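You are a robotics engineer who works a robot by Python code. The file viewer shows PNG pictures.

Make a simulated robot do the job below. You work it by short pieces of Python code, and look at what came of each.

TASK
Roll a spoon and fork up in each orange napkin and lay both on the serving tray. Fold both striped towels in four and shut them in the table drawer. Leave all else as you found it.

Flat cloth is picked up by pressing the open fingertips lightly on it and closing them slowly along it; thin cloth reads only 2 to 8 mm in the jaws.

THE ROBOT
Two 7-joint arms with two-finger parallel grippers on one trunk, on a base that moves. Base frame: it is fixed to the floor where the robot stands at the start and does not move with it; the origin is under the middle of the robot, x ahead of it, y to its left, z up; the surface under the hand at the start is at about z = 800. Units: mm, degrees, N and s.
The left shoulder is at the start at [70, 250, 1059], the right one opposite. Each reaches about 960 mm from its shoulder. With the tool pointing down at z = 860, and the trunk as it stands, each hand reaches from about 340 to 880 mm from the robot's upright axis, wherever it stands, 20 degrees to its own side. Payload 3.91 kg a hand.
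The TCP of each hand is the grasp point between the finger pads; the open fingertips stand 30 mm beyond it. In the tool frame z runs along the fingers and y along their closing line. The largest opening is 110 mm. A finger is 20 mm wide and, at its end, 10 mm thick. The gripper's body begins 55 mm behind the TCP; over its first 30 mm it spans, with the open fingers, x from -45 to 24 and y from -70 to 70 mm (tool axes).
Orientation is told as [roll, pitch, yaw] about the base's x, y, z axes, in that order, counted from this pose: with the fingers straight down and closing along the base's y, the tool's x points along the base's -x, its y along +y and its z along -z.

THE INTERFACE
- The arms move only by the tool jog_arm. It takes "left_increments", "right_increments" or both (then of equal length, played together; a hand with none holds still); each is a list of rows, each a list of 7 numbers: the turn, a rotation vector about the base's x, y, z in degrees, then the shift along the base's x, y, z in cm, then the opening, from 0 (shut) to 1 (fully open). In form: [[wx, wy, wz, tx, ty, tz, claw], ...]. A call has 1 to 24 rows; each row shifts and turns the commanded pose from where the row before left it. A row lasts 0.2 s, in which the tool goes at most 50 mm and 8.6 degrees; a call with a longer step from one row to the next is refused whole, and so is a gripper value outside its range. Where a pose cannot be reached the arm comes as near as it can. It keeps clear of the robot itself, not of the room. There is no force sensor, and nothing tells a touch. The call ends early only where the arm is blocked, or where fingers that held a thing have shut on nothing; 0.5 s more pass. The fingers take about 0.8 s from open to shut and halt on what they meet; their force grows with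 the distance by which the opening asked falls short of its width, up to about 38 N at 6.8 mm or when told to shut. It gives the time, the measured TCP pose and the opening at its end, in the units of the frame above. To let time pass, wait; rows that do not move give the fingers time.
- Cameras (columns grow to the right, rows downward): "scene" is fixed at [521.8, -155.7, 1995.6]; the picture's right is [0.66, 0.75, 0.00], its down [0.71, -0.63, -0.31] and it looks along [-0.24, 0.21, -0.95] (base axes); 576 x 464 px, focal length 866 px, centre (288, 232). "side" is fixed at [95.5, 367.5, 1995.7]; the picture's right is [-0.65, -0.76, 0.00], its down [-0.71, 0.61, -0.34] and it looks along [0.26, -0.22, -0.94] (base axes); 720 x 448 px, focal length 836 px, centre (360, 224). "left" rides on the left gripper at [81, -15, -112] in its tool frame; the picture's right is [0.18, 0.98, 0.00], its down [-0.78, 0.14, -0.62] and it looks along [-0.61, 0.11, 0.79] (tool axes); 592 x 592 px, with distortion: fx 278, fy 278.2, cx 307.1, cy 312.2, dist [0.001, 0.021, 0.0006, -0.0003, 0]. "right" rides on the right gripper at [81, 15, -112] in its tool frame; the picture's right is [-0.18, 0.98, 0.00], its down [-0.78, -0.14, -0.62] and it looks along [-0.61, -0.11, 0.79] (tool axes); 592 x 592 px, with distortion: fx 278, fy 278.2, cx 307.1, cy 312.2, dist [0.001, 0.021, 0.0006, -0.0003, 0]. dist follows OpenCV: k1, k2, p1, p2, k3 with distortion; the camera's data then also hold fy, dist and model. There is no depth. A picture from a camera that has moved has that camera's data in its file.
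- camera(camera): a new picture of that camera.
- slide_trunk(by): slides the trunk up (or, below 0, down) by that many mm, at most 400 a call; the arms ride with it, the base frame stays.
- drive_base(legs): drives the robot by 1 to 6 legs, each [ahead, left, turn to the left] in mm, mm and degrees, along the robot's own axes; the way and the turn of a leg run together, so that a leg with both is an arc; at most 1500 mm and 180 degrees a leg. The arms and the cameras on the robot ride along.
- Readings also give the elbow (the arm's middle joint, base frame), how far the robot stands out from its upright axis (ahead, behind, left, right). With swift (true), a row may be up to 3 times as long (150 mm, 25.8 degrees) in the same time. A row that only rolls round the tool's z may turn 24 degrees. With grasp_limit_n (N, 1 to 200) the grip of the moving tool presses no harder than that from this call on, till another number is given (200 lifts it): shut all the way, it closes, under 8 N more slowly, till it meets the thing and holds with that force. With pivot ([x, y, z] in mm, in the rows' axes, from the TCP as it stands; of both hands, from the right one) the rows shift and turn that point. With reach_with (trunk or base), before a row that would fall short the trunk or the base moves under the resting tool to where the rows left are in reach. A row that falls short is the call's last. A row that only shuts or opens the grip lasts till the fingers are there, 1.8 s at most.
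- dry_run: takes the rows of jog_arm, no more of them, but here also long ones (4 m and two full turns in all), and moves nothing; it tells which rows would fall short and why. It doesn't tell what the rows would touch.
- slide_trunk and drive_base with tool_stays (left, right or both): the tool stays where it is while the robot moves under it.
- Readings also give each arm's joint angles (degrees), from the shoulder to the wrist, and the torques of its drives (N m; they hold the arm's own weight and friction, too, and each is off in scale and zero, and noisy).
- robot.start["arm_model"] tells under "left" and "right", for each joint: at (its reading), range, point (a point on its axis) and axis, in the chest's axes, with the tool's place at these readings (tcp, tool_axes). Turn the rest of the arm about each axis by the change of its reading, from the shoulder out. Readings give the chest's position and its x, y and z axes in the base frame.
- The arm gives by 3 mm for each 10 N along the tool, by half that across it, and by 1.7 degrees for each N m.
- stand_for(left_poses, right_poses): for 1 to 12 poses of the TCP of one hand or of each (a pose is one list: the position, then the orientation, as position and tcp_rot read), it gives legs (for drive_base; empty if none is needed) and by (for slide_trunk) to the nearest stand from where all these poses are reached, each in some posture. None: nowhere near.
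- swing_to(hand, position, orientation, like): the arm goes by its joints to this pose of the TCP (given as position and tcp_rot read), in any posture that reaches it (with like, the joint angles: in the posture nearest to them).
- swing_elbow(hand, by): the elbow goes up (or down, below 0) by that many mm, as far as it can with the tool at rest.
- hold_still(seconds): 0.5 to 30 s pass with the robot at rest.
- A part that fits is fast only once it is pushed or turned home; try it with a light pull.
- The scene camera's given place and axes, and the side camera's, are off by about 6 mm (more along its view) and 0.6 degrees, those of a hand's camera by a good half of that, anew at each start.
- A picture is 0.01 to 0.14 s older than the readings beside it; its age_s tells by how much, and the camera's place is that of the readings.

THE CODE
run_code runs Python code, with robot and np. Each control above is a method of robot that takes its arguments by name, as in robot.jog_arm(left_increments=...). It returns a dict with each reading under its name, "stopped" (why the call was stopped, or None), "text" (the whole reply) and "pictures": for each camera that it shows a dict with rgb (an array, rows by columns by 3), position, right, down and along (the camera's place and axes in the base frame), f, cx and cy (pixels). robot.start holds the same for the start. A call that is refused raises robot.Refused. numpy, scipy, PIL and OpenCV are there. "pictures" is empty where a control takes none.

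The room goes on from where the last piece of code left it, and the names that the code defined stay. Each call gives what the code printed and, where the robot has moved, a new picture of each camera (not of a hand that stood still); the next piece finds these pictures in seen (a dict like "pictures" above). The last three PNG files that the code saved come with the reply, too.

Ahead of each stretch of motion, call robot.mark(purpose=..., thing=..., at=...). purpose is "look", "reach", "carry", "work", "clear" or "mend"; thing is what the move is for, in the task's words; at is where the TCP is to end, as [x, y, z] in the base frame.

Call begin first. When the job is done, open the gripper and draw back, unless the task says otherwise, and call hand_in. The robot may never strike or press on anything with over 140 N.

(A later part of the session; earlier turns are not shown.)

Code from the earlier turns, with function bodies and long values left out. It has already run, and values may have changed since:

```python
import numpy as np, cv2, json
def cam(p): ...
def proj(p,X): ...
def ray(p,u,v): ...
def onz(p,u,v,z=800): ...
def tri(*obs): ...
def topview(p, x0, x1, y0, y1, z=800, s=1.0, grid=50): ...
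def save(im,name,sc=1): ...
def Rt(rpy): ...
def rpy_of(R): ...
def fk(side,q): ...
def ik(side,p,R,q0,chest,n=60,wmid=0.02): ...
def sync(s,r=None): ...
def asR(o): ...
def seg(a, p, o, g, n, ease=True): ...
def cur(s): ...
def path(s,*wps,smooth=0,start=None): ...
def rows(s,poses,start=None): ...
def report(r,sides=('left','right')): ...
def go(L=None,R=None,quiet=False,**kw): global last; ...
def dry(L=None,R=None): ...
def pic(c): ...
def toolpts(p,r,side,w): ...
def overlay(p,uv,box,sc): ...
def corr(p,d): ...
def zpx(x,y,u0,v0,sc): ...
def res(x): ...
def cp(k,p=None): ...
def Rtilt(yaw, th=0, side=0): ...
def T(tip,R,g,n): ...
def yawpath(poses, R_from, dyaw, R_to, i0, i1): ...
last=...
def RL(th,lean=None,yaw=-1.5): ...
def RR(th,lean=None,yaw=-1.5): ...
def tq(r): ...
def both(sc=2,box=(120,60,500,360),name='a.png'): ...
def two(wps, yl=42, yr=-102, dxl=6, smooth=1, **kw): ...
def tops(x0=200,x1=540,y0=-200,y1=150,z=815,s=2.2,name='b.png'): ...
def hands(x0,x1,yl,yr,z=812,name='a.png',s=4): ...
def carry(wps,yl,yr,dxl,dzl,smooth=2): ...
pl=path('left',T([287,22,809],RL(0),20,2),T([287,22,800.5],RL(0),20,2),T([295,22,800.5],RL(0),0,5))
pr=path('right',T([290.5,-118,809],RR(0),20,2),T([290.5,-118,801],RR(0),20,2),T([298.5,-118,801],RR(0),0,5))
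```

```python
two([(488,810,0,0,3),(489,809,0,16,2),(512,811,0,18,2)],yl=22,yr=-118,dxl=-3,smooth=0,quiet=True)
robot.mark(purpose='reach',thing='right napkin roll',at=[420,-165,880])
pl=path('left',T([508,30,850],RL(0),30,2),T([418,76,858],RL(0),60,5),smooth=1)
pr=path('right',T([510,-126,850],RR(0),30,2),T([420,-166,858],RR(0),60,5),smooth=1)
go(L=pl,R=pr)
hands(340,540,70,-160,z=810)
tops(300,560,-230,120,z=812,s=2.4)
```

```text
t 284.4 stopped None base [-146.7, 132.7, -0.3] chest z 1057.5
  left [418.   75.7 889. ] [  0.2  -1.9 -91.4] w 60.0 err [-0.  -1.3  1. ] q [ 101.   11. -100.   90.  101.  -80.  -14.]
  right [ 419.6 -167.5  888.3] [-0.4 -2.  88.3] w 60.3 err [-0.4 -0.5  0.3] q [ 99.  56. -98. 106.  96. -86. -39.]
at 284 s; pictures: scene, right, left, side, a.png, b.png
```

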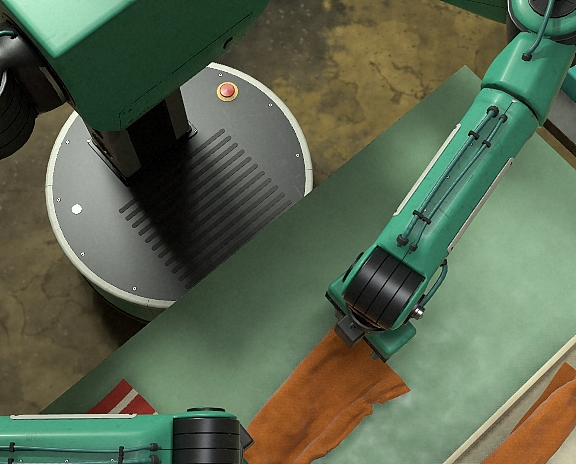

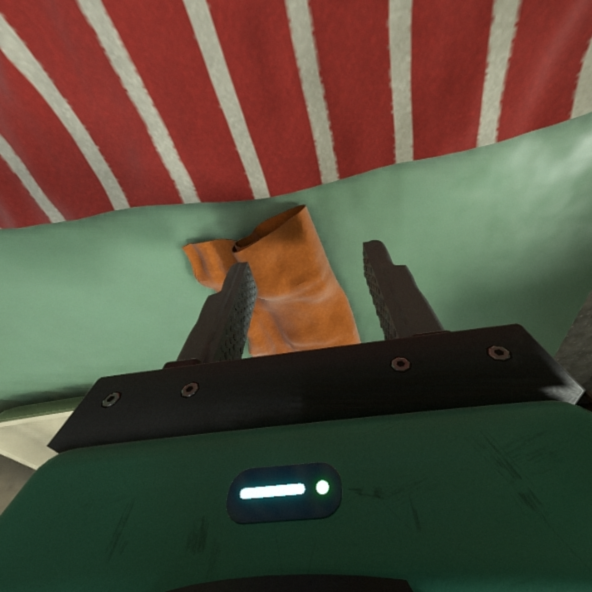

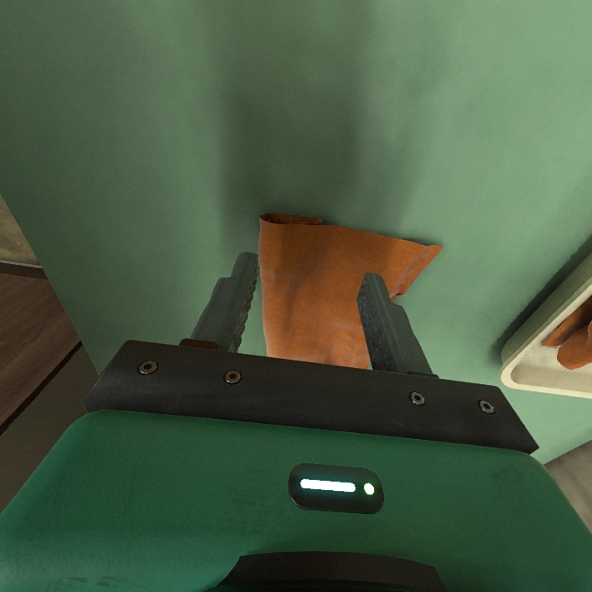

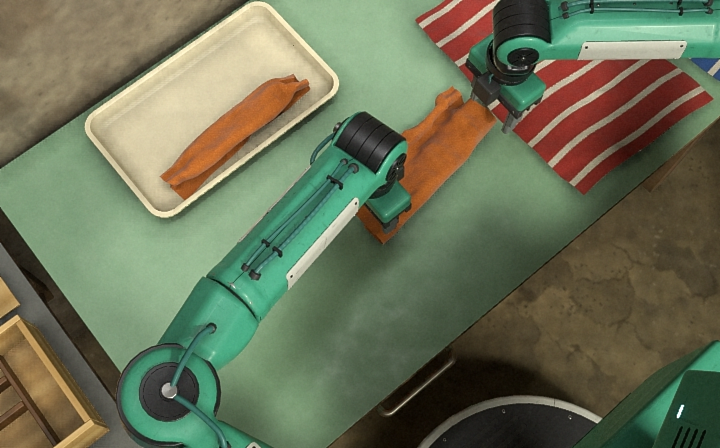

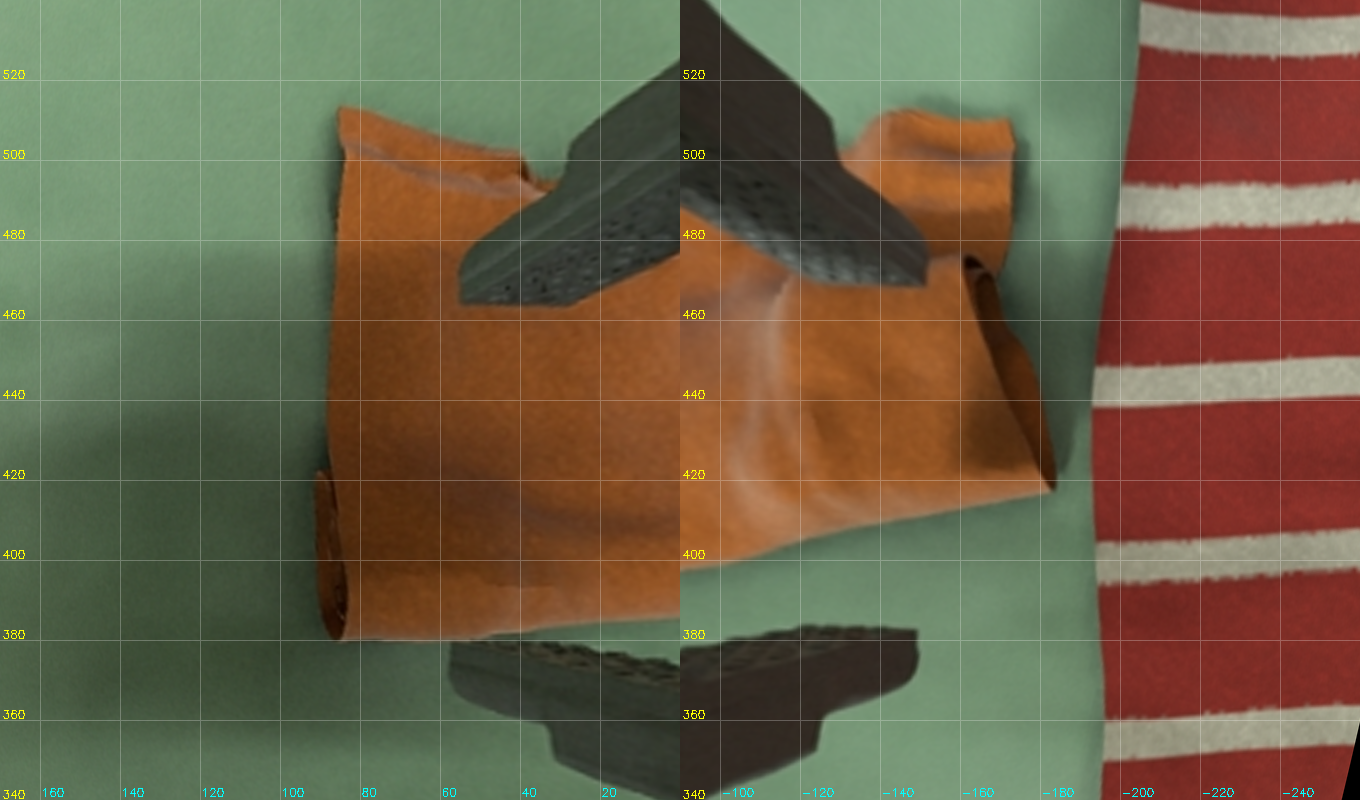

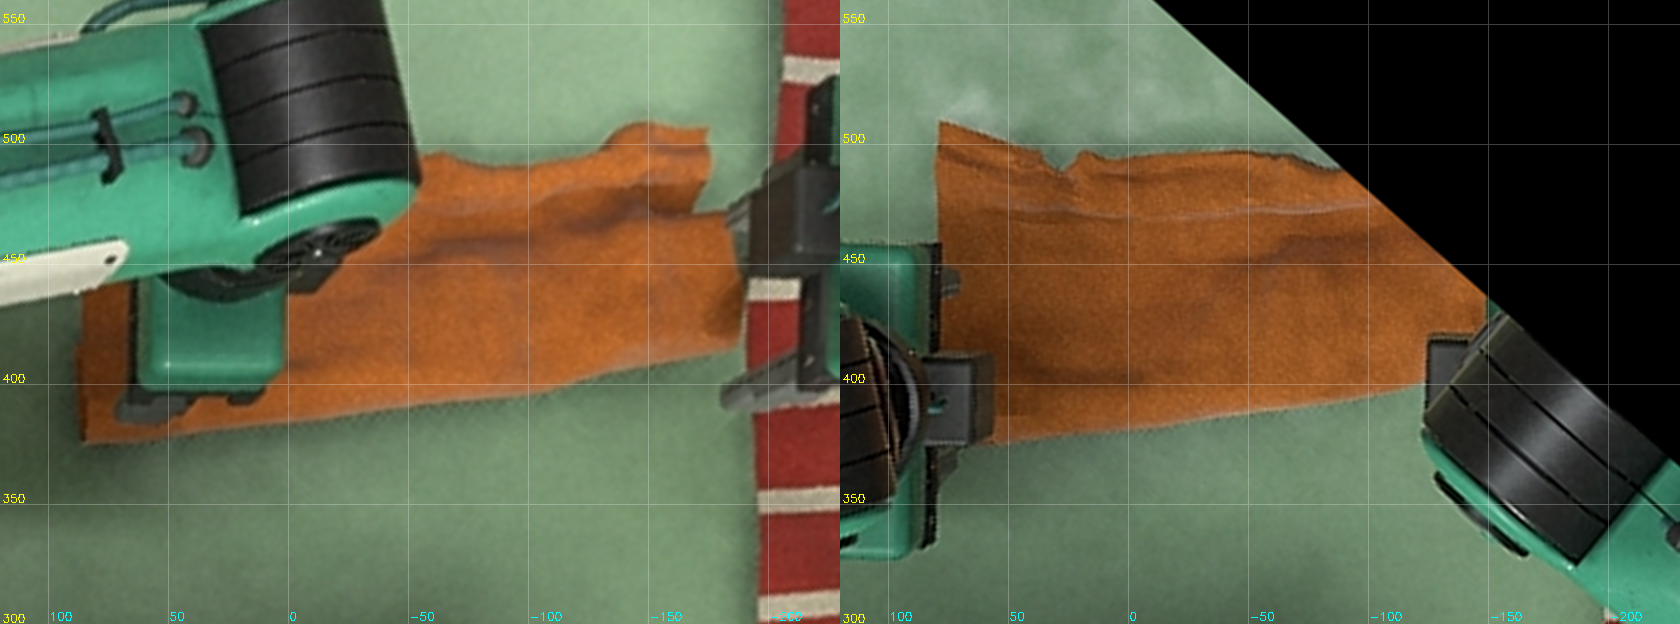

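```python
RLy=RL(0,yaw=7);RRy=RR(0,yaw=9)
pl=path('left',T([402,75,835],RLy,56,3),T([402,75,801],RLy,56,3),T([402,75,801],RLy,0,9))
pr=path('right',T([441,-163,842],RRy,68,3),T([441,-163,801.5],RRy,68,3),T([441,-163,801.5],RRy,0,9))
go(L=pl,R=pr)
both(2.5,(100,60,500,400),'c.png')
tops(300,560,-230,120,z=812,s=2.4)
```

```text
t 290.7 stopped None base [-146.7, 132.7, -0.3] chest z 1057.5
  left [400.6  74.4 832.7] [  0.2  -2.1 -82.9] w 4.5 err [-1.3 -1.6  1.7] q [  98.   11. -104.   93.   97.  -75.   -2.]
  right [ 441.1 -164.   833.9] [-0.3 -2.1 99.2] w 3.9 err [-0.1  0.   2.4] q [  94.   53. -100.  102.   92.  -81.  -52.]
at 291 s; pictures: scene, right, left, side, c.png, b.png
```

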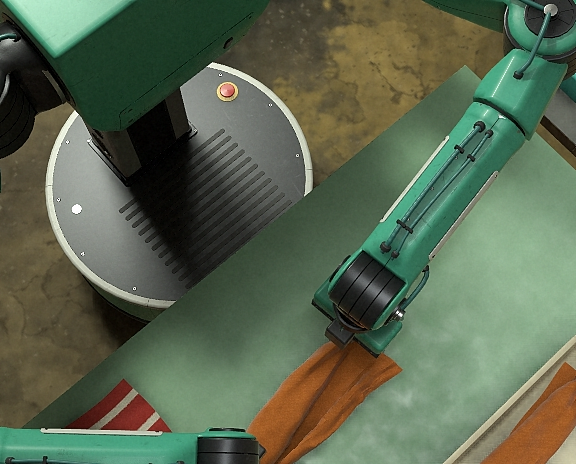

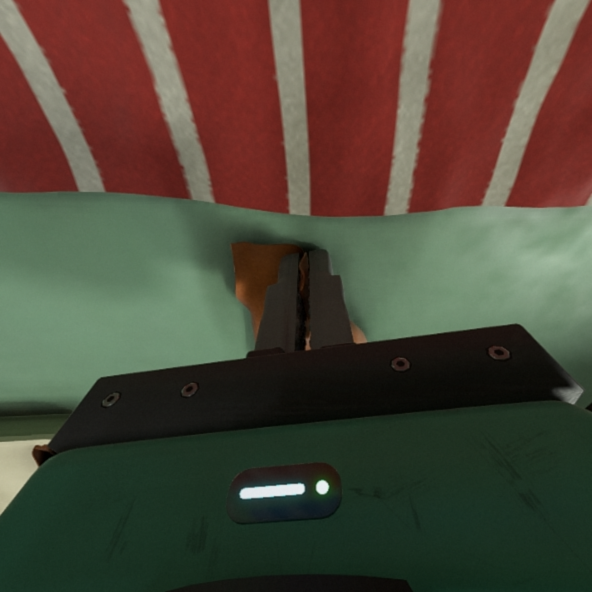

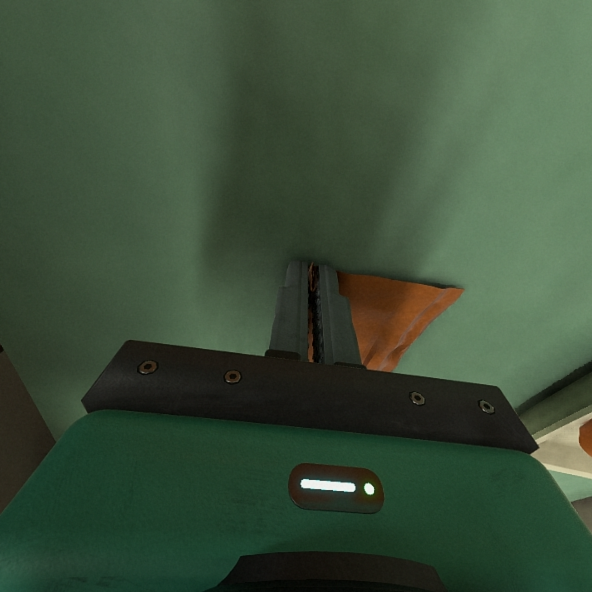

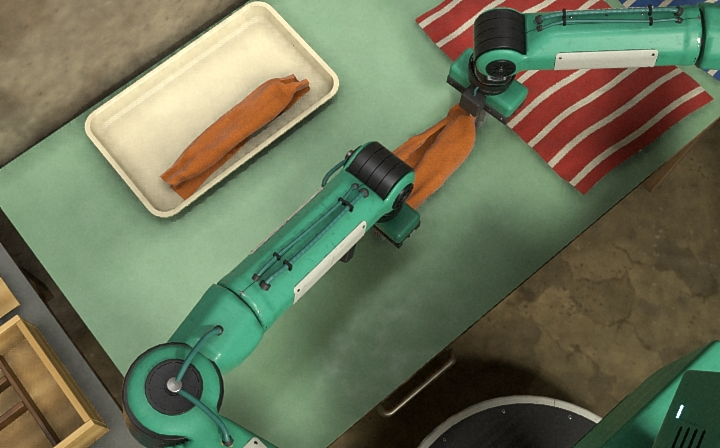

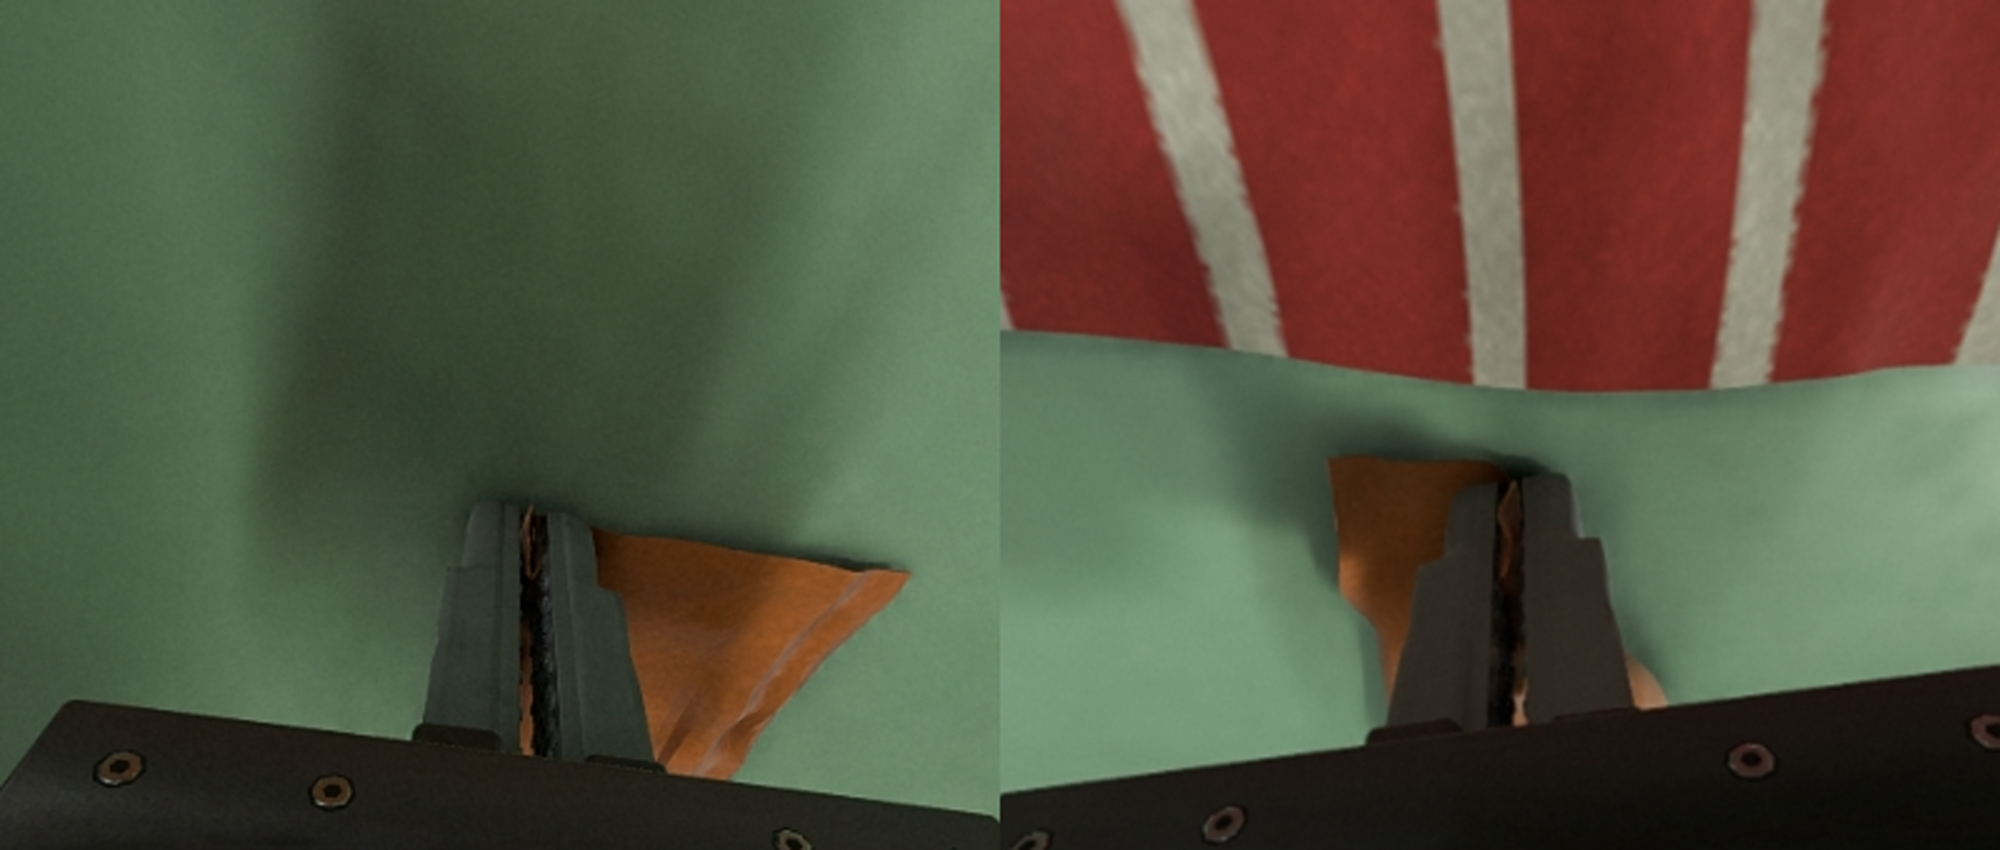

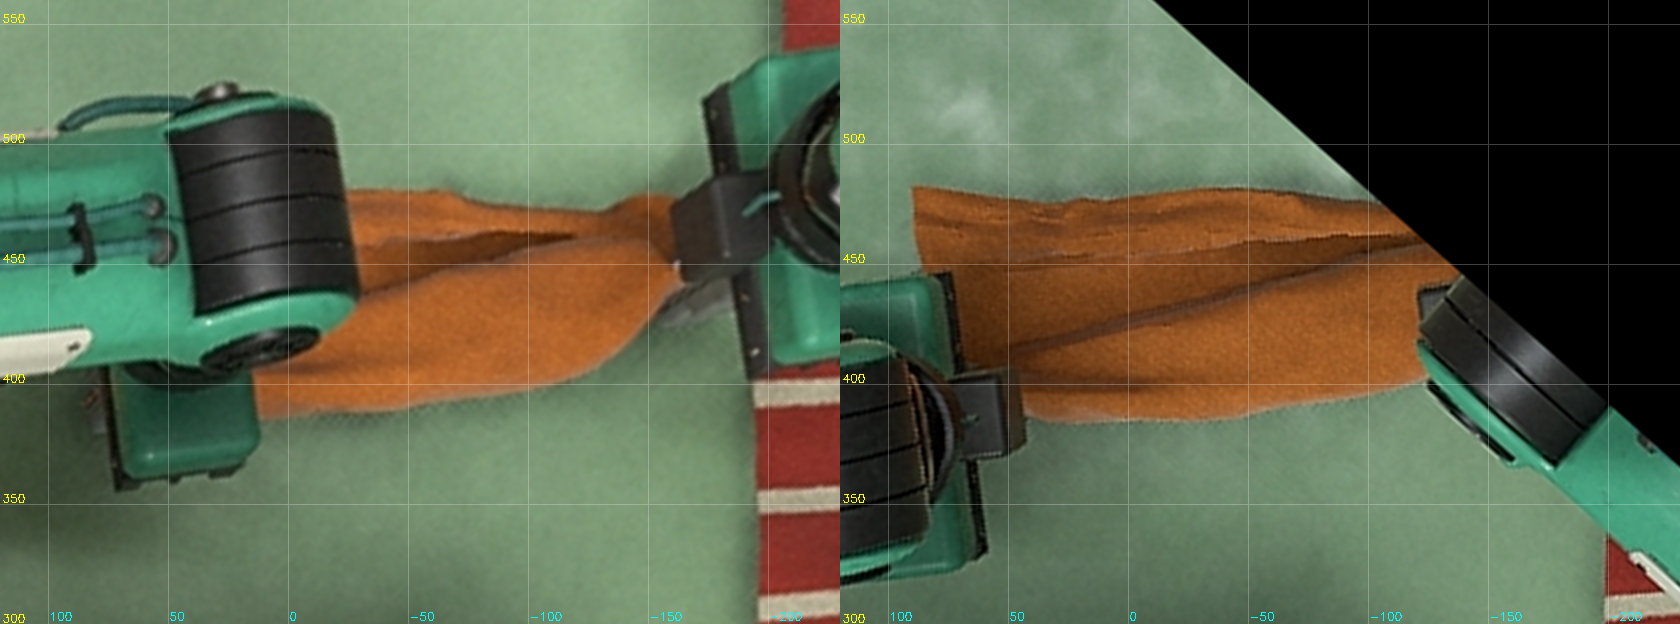

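```python
robot.mark(purpose='work',thing='right napkin roll',at=[440,-60,930])
pl=path('left',T([406,77,840],RLy,0,3),T([425,120,890],RL(0,yaw=2),0,4),T([444,180,902],RL(0,yaw=-0.5),0,4),smooth=2)
pr=path('right',T([440,-161,841],RRy,0,3),T([436,-119.5,891],RR(0,yaw=3),0,4),T([440,-60,902],RR(0,yaw=-0.5),0,4),smooth=2)
print([round(float(np.linalg.norm((a[0]+30*a[1][:,2])-(b[0]+30*b[1][:,2]))),1) for a,b in zip(pl,pr)])
go(L=pl,R=pr)
both(2.5,(100,100,500,420),'c.png')
save(np.hstack([pic('side')['rgb'][60:330,280:560],pic('scene')['rgb'][194:464,230:510]]),'a.png',3.2)
```

```text
[240.9, 240.6, 240.4, 240.1, 239.8, 239.7, 239.7, 239.7, 239.8, 239.9, 240.0]
t 293.5 stopped None base [-146.7, 132.7, -0.3] chest z 1057.8
  left [443.6 179.8 932.5] [  0.   -2.  -90.4] w 4.5 err [-0.4 -1.2  0.5] q [104.  24. -99.  94. 103. -84. -22.]
  right [439.9 -60.8 932.5] [ 0.1 -1.9 89.6] w 3.6 err [-0.1  0.2  0.5] q [102.  42. -96. 101. 100. -88. -31.]
at 294 s; pictures: scene, right, left, side, c.png, a.png
```

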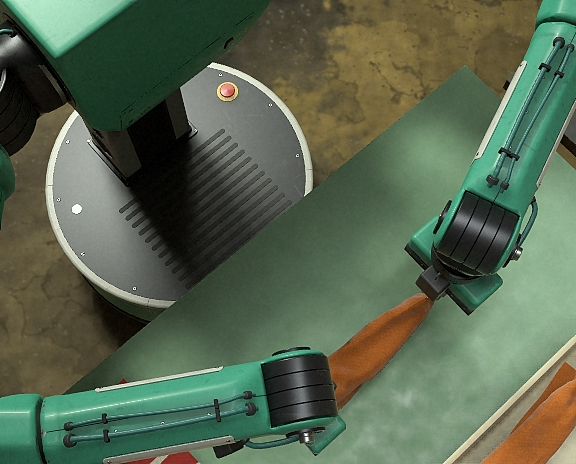

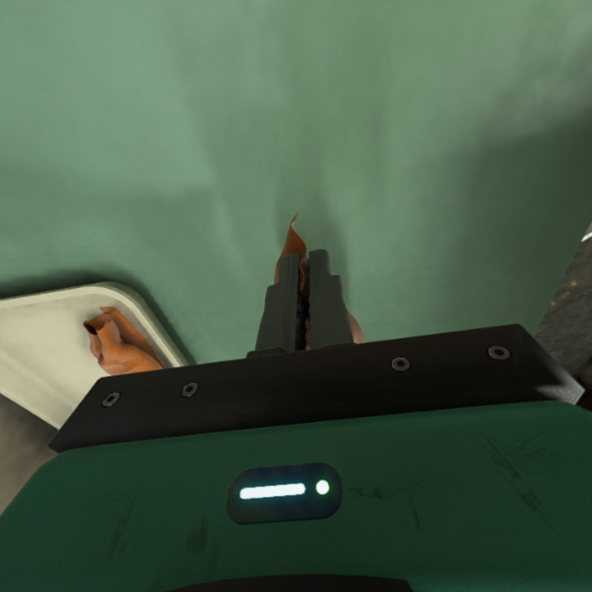

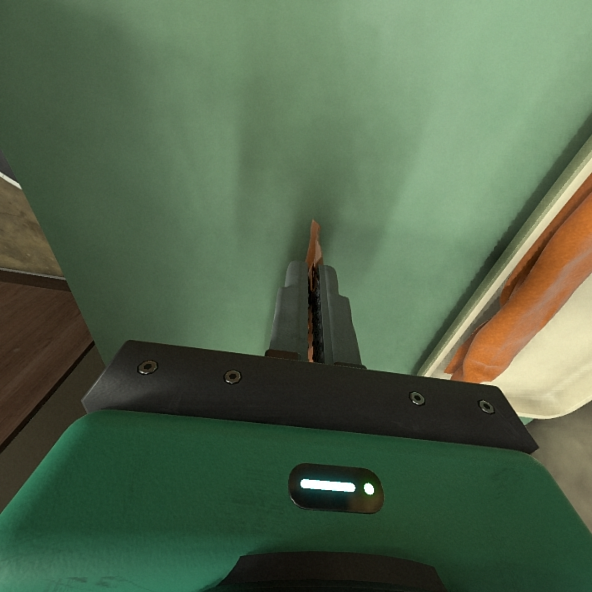

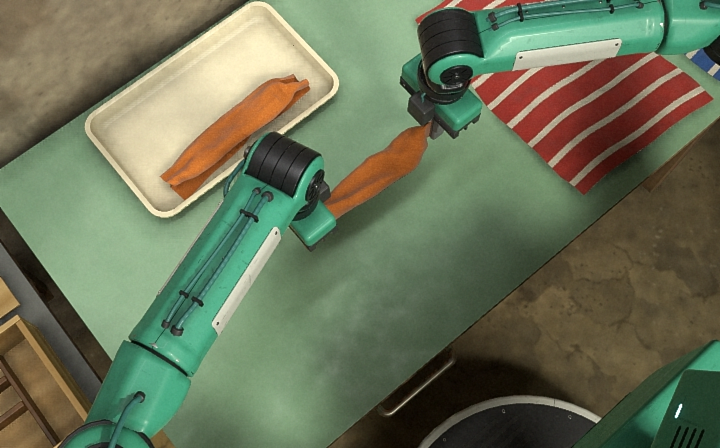

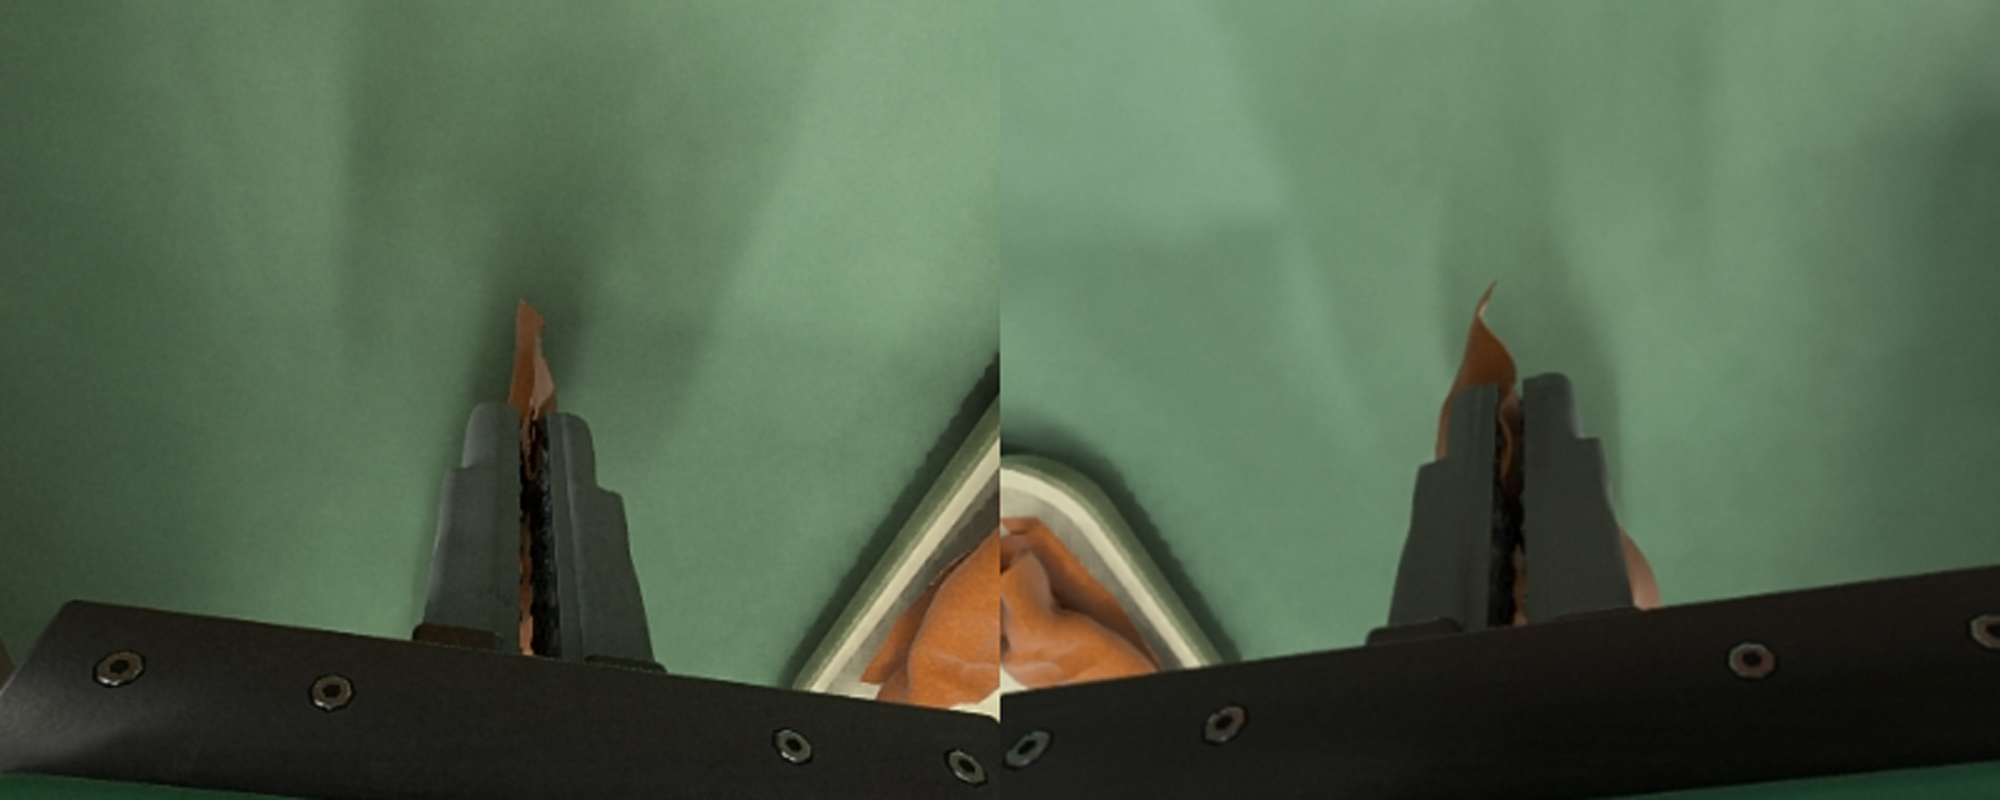

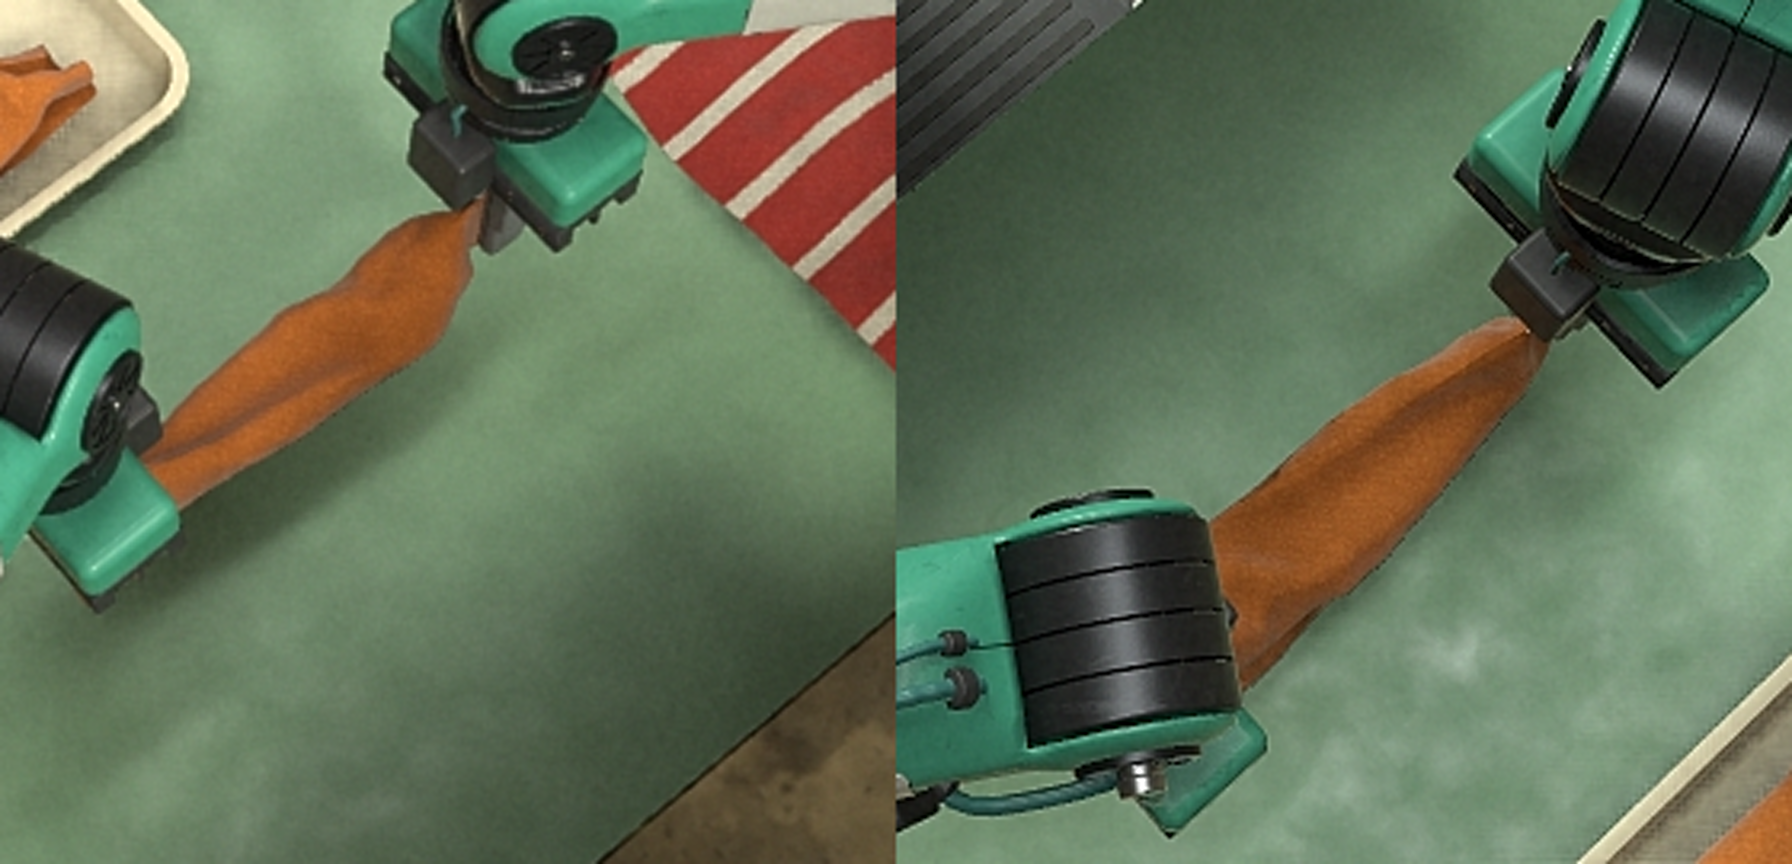

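```python
robot.mark(purpose='carry',thing='right napkin roll',at=[745,21,843])
pl,pr=carry([(540,45,930,10,4),(660,81,932,24,5),(722,81,905,30,3),(783,81,830,34,5),(768,81,821.5,45,3)],180,-60,4,0)
dry(L=pl,R=pr)
```

```text
every row is in reach
at 294 s; pictures: scene, side
```

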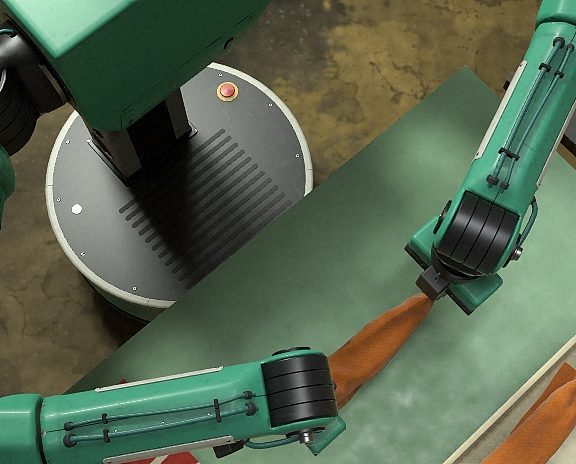

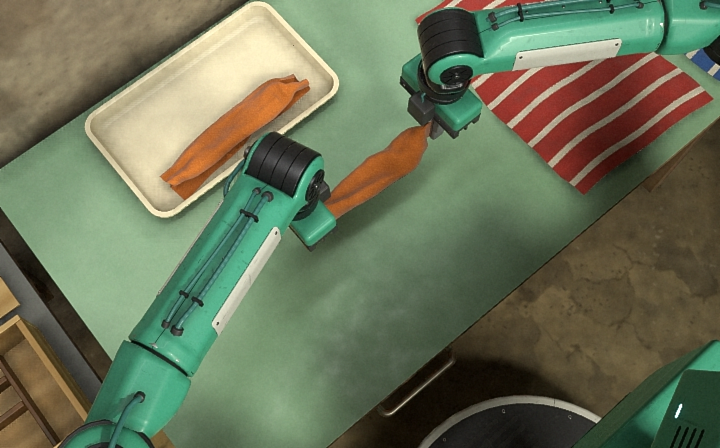

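```python
pl,pr=carry([(540,45,930,10,4),(660,81,932,24,5),(722,81,905,30,3),(784,81,830,34,5),(768,81,821.5,43,3)],180,-60,4,0)
go(L=pl,R=pr)
both(2.5,(100,100,500,420),'c.png')
save(topview(cp('side'),580,860,-70,350,z=822,s=3),'a.png')
```

```text
t 298.8 stopped None base [-146.7, 132.7, -0.3] chest z 1060.3
  left [750.3 260.4 844.4] [ 43.2  -1.4 -91.9] w 4.5 err [-1.3 -1.8  1. ] q [  91.   16. -106.   54.   68.  -44.  -37.]
  right [747.2  20.2 844.7] [-42.9  -1.5  90.8] w 3.6 err [-0.3  0.1  1.3] q [  90.   14. -104.   53.   65.  -47.  -36.]
at 299 s; pictures: scene, right, left, side, c.png, a.png
```

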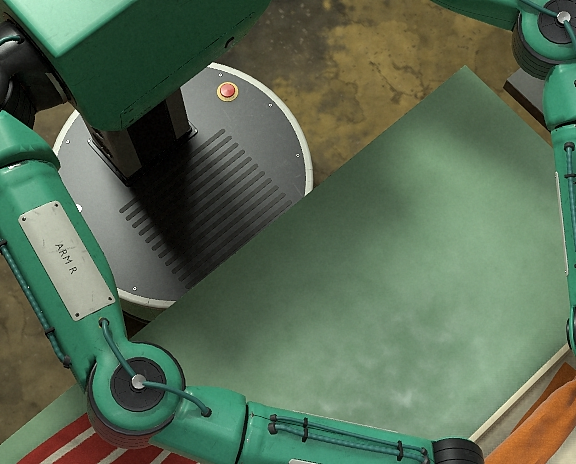

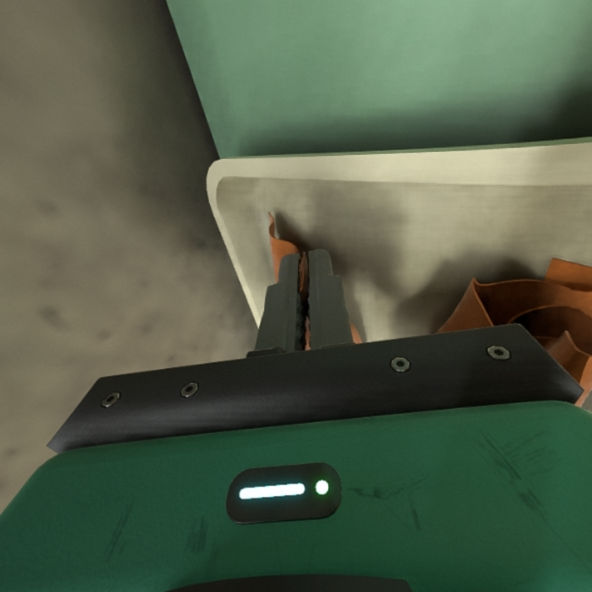

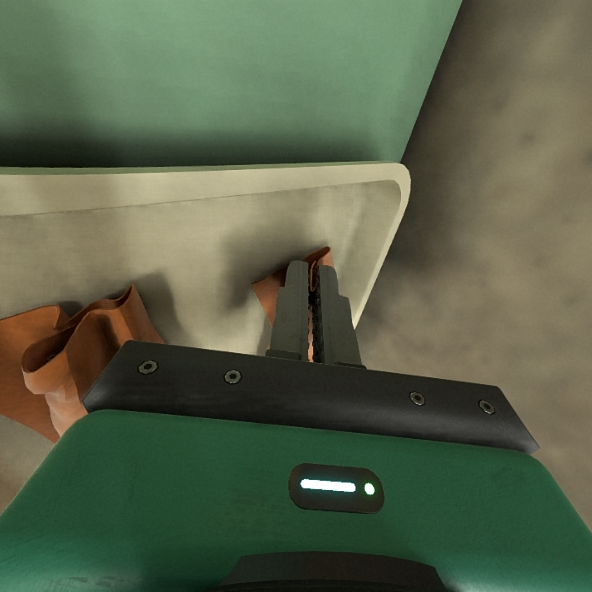

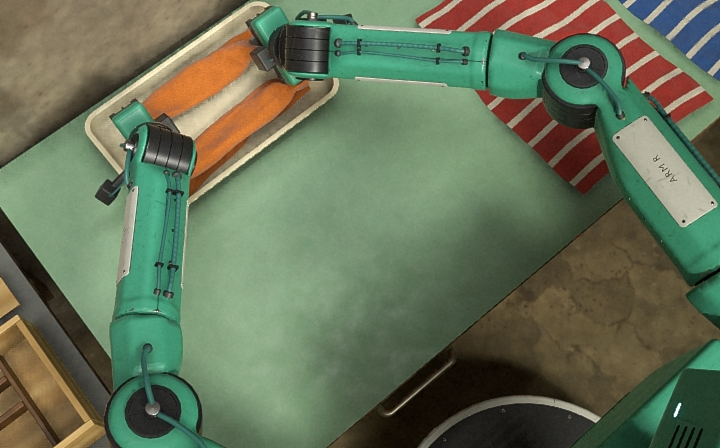

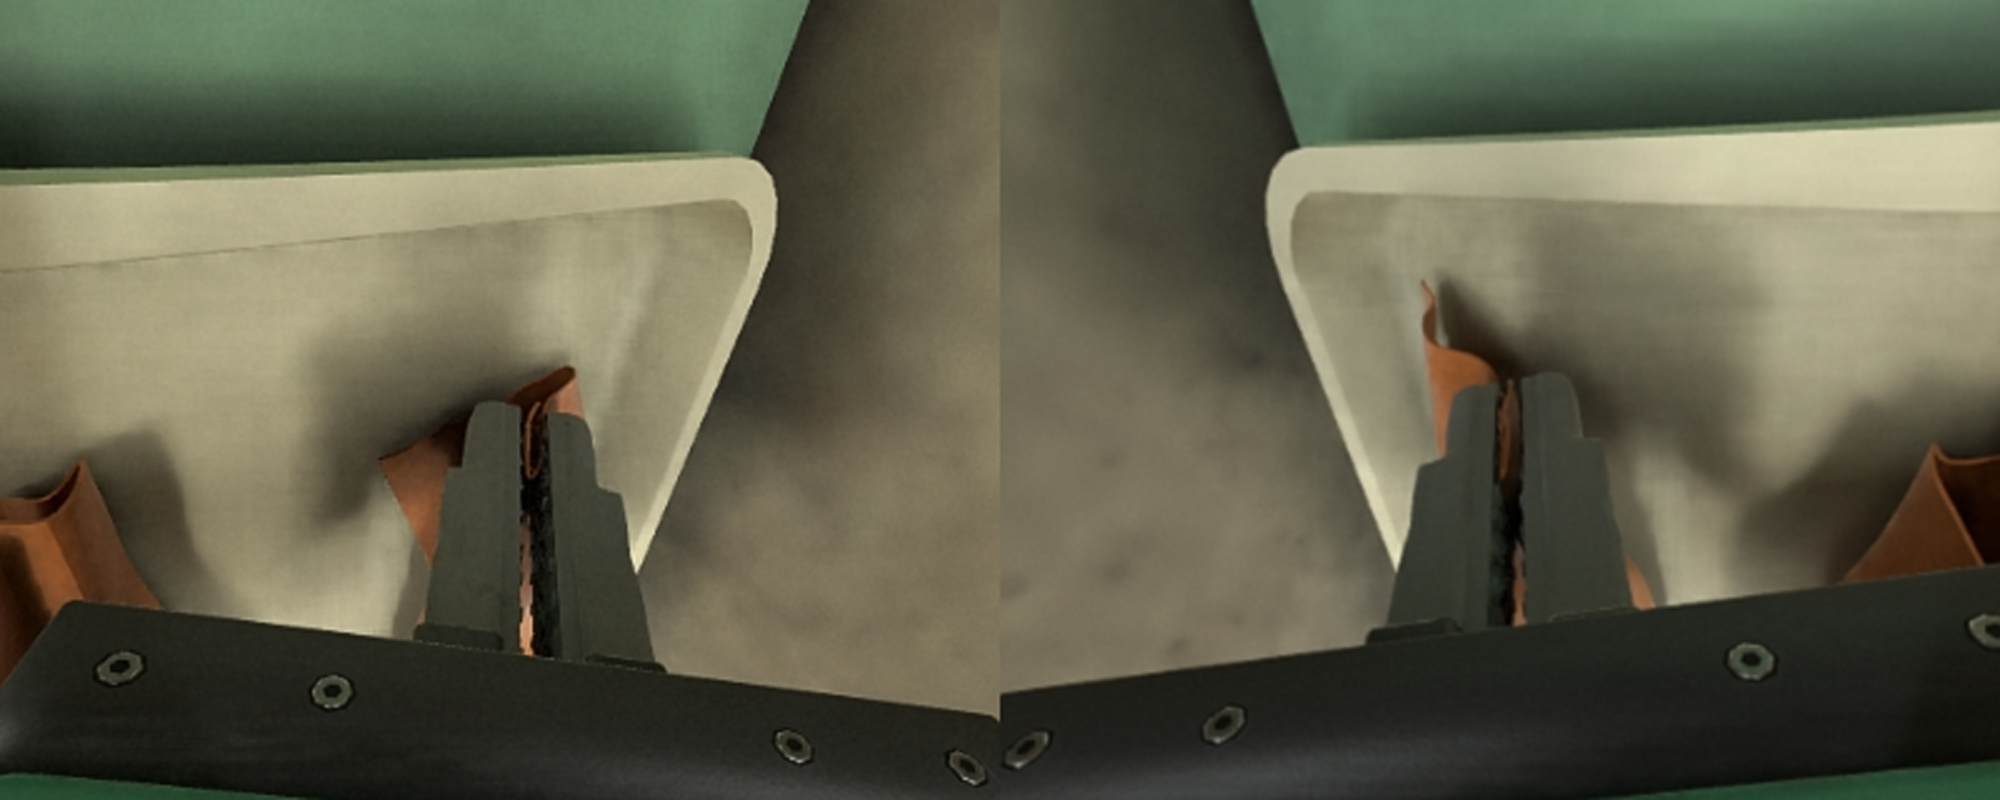

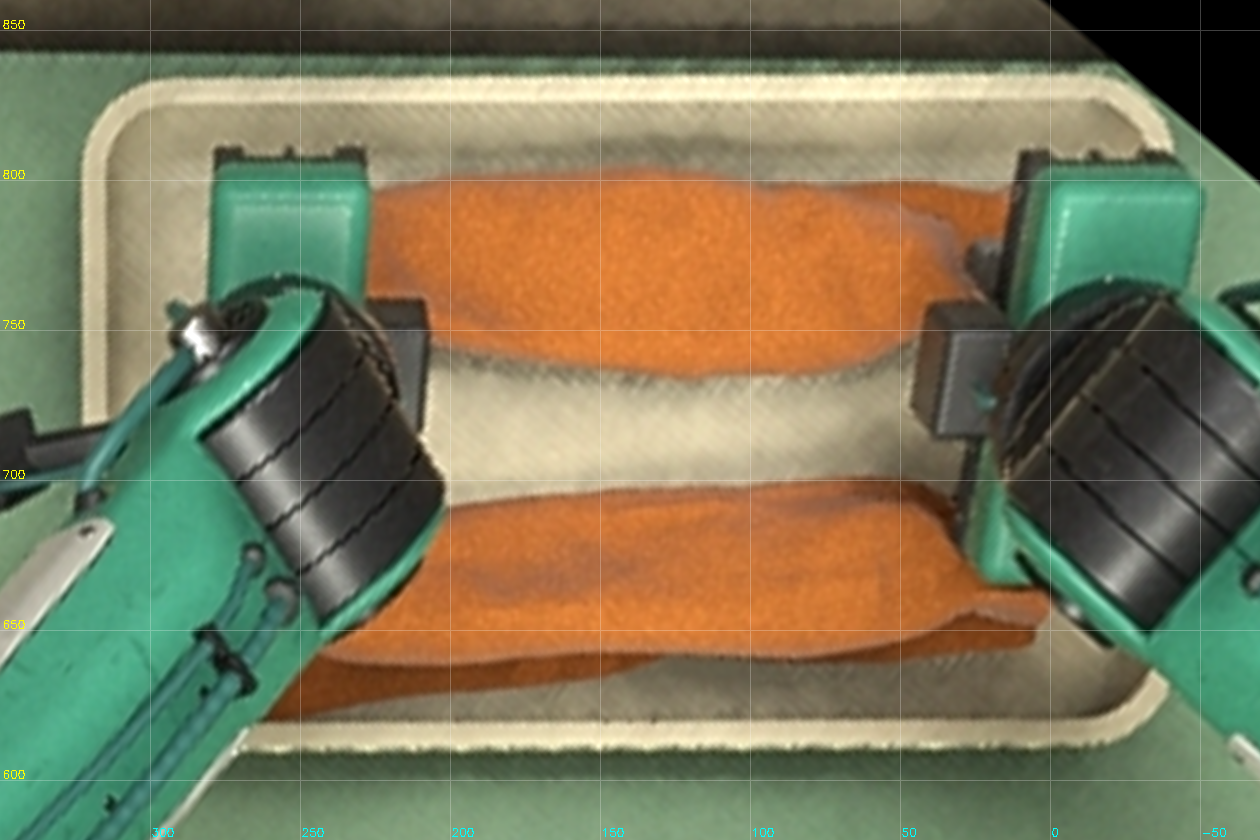

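```python
for th1,th2,th3 in [(0,8,15),(5,12,20),(10,16,24),(14,20,28)]:
    pl,pr=carry([(765,81,870,35,2),(712,81,895,th1,4),(735,81,848,th2,3),(785,81,828,th3,4),(765,81,821.5,43,4)],180,-60,4,0,smooth=1)
    print(th1,th2,th3);dry(L=pl,R=pr)
print(last['text'][:1500])
```

```text
0 8 15
left hand would fall short: row 5, 6, 7, 8, 9, 10, 11, 12, 13, 14 (row 5: joint 4 at its end (1 is at the shoulder); short by 5.0 mm and 5.0 degrees; another posture of the arm reaches the last pose; with reach_with the robot looks for a place from which the rows are in reach)
right hand would fall short: row 5, 6, 7, 8, 9, 10, 11, 12, 13, 14 (row 5: joint 4 at its end (1 is at the shoulder); short by 6.0 mm and 5.0 degrees; another posture of the arm reaches the last pose; with reach_with the robot looks for a place from which the rows are in reach)
5 12 20
left hand would fall short: row 6, 7, 8, 9, 10, 11, 12, 13, 14 (row 6: the arm is stretched; short by 3.0 mm and 5.0 degrees; another posture of the arm reaches the last pose; with reach_with the robot looks for a place from which the rows are in reach)
right hand would fall short: row 6, 7, 8, 9, 10, 11, 12, 13, 14 (row 6: joint 4 at its end (1 is at the shoulder); short by 4.0 mm and 5.0 degrees; another posture of the arm reaches the last pose; with reach_with the robot looks for a place from which the rows are in reach)
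10 16 24
left hand would fall short: row 12 (row 12: the arm is stretched; short by 11.0 mm and 2.0 degrees; another posture of the arm reaches the last pose; with reach_with the robot looks for a place from which the rows are in reach)
right hand would fall short: row 12 (row 12: joint 4 at its end (1 is at the shoulder); short by 15.0 mm and 2.0 degrees; another posture of the arm reaches the last pose; with reach_with the robot looks for a place from which the rows are in reach)
14 20 28
every row is in reach
time: 298.8
left_position: [750.3, 260.4, 844.4]
left_tcp_rot: [43.2, -1.4, -91.9]
left_gripper_width: 4.5
left_joint angles: [91.2, 15.8, -106.5, 54.0, 67.6, -44.3, -37.3]
left_joint torques: [29.83, 0.22, 7.74, -1.7, -0.48, 0.49, -0.12]
left_elbow: [313.9, 470.8, 1063.1]
right_position: [747.2, 20.2, 844.7]
right_tcp_rot: [-42.9, -1.5, 90.8]
right_gripper_width: 3.6
right_joint angles: [90.1, 13.6, -104.0, 53.0, 65.1, -46.8, -35.6]
right_joint torques: [25.53, 2.36, 11.38, -1.41, -0.65, 0.22, 0.16]
right_elbow: [315.0, -194.9, 1056.1]
left joints allow a turn about the tool's z of: [130.0, -260.0]
right joints allow a turn about the tool's z of: [260.0, -140.0]
trunk travel left (down, up): [-494.0, 446.0]
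robot x, y, heading: [-146.7, 132.7, -0.3]
stands out: [920.0, 290.0, 420.0, 410.0]
chest position: [-141.4, 131.9, 1060.3]
chest axes: [[1.0, -0.0037, -0.0055], [0.0037, 1.0, 0.0], [0.0055, 0.0, 1.0]]
at 299 s; pictures: scene, side
```

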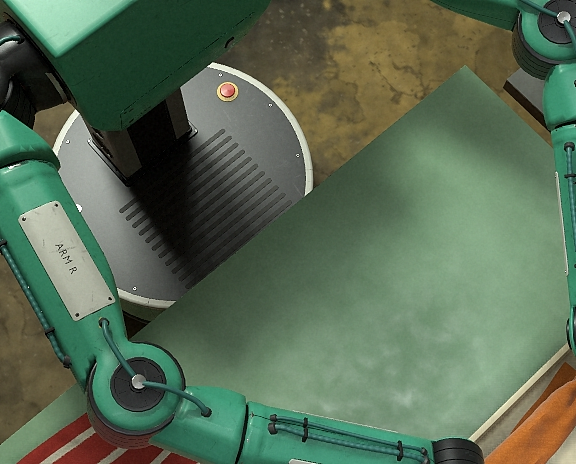

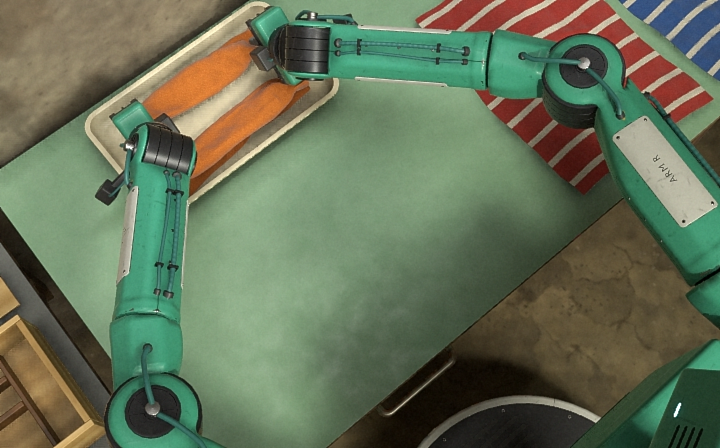

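```python
robot.mark(purpose='mend',thing='right napkin roll',at=[745,21,843])
pl,pr=carry([(760,81,880,35,2),(668,81,905,8,4),(668,81,868,4,2),(715,81,850,14,3),(742,81,831,21,2),(784,81,825,29,3)],180,-60,4,0,smooth=1)
r=dry(L=pl,R=pr)
if 'every row' in r['text']:
    go(L=pl,R=pr)
both(2.5,(100,100,500,420),'c.png')
save(topview(cp('side'),580,860,-70,350,z=822,s=3),'a.png')
```

```text
every row is in reach
t 303.2 stopped None base [-146.7, 132.7, -0.3] chest z 1058.9
  left [772.7 260.3 852.2] [ 28.9  -1.8 -91.6] w 4.5 err [-0.8 -1.9  1. ] q [ 89.   3. -98.  24.  88. -58. -67.]
  right [769.7  20.5 851.7] [-28.8  -1.5  90.5] w 3.6 err [0.2 0.4 0.5] q [ 88.   1. -96.  23.  84. -59. -65.]
at 303 s; pictures: scene, right, left, side, c.png, a.png
```

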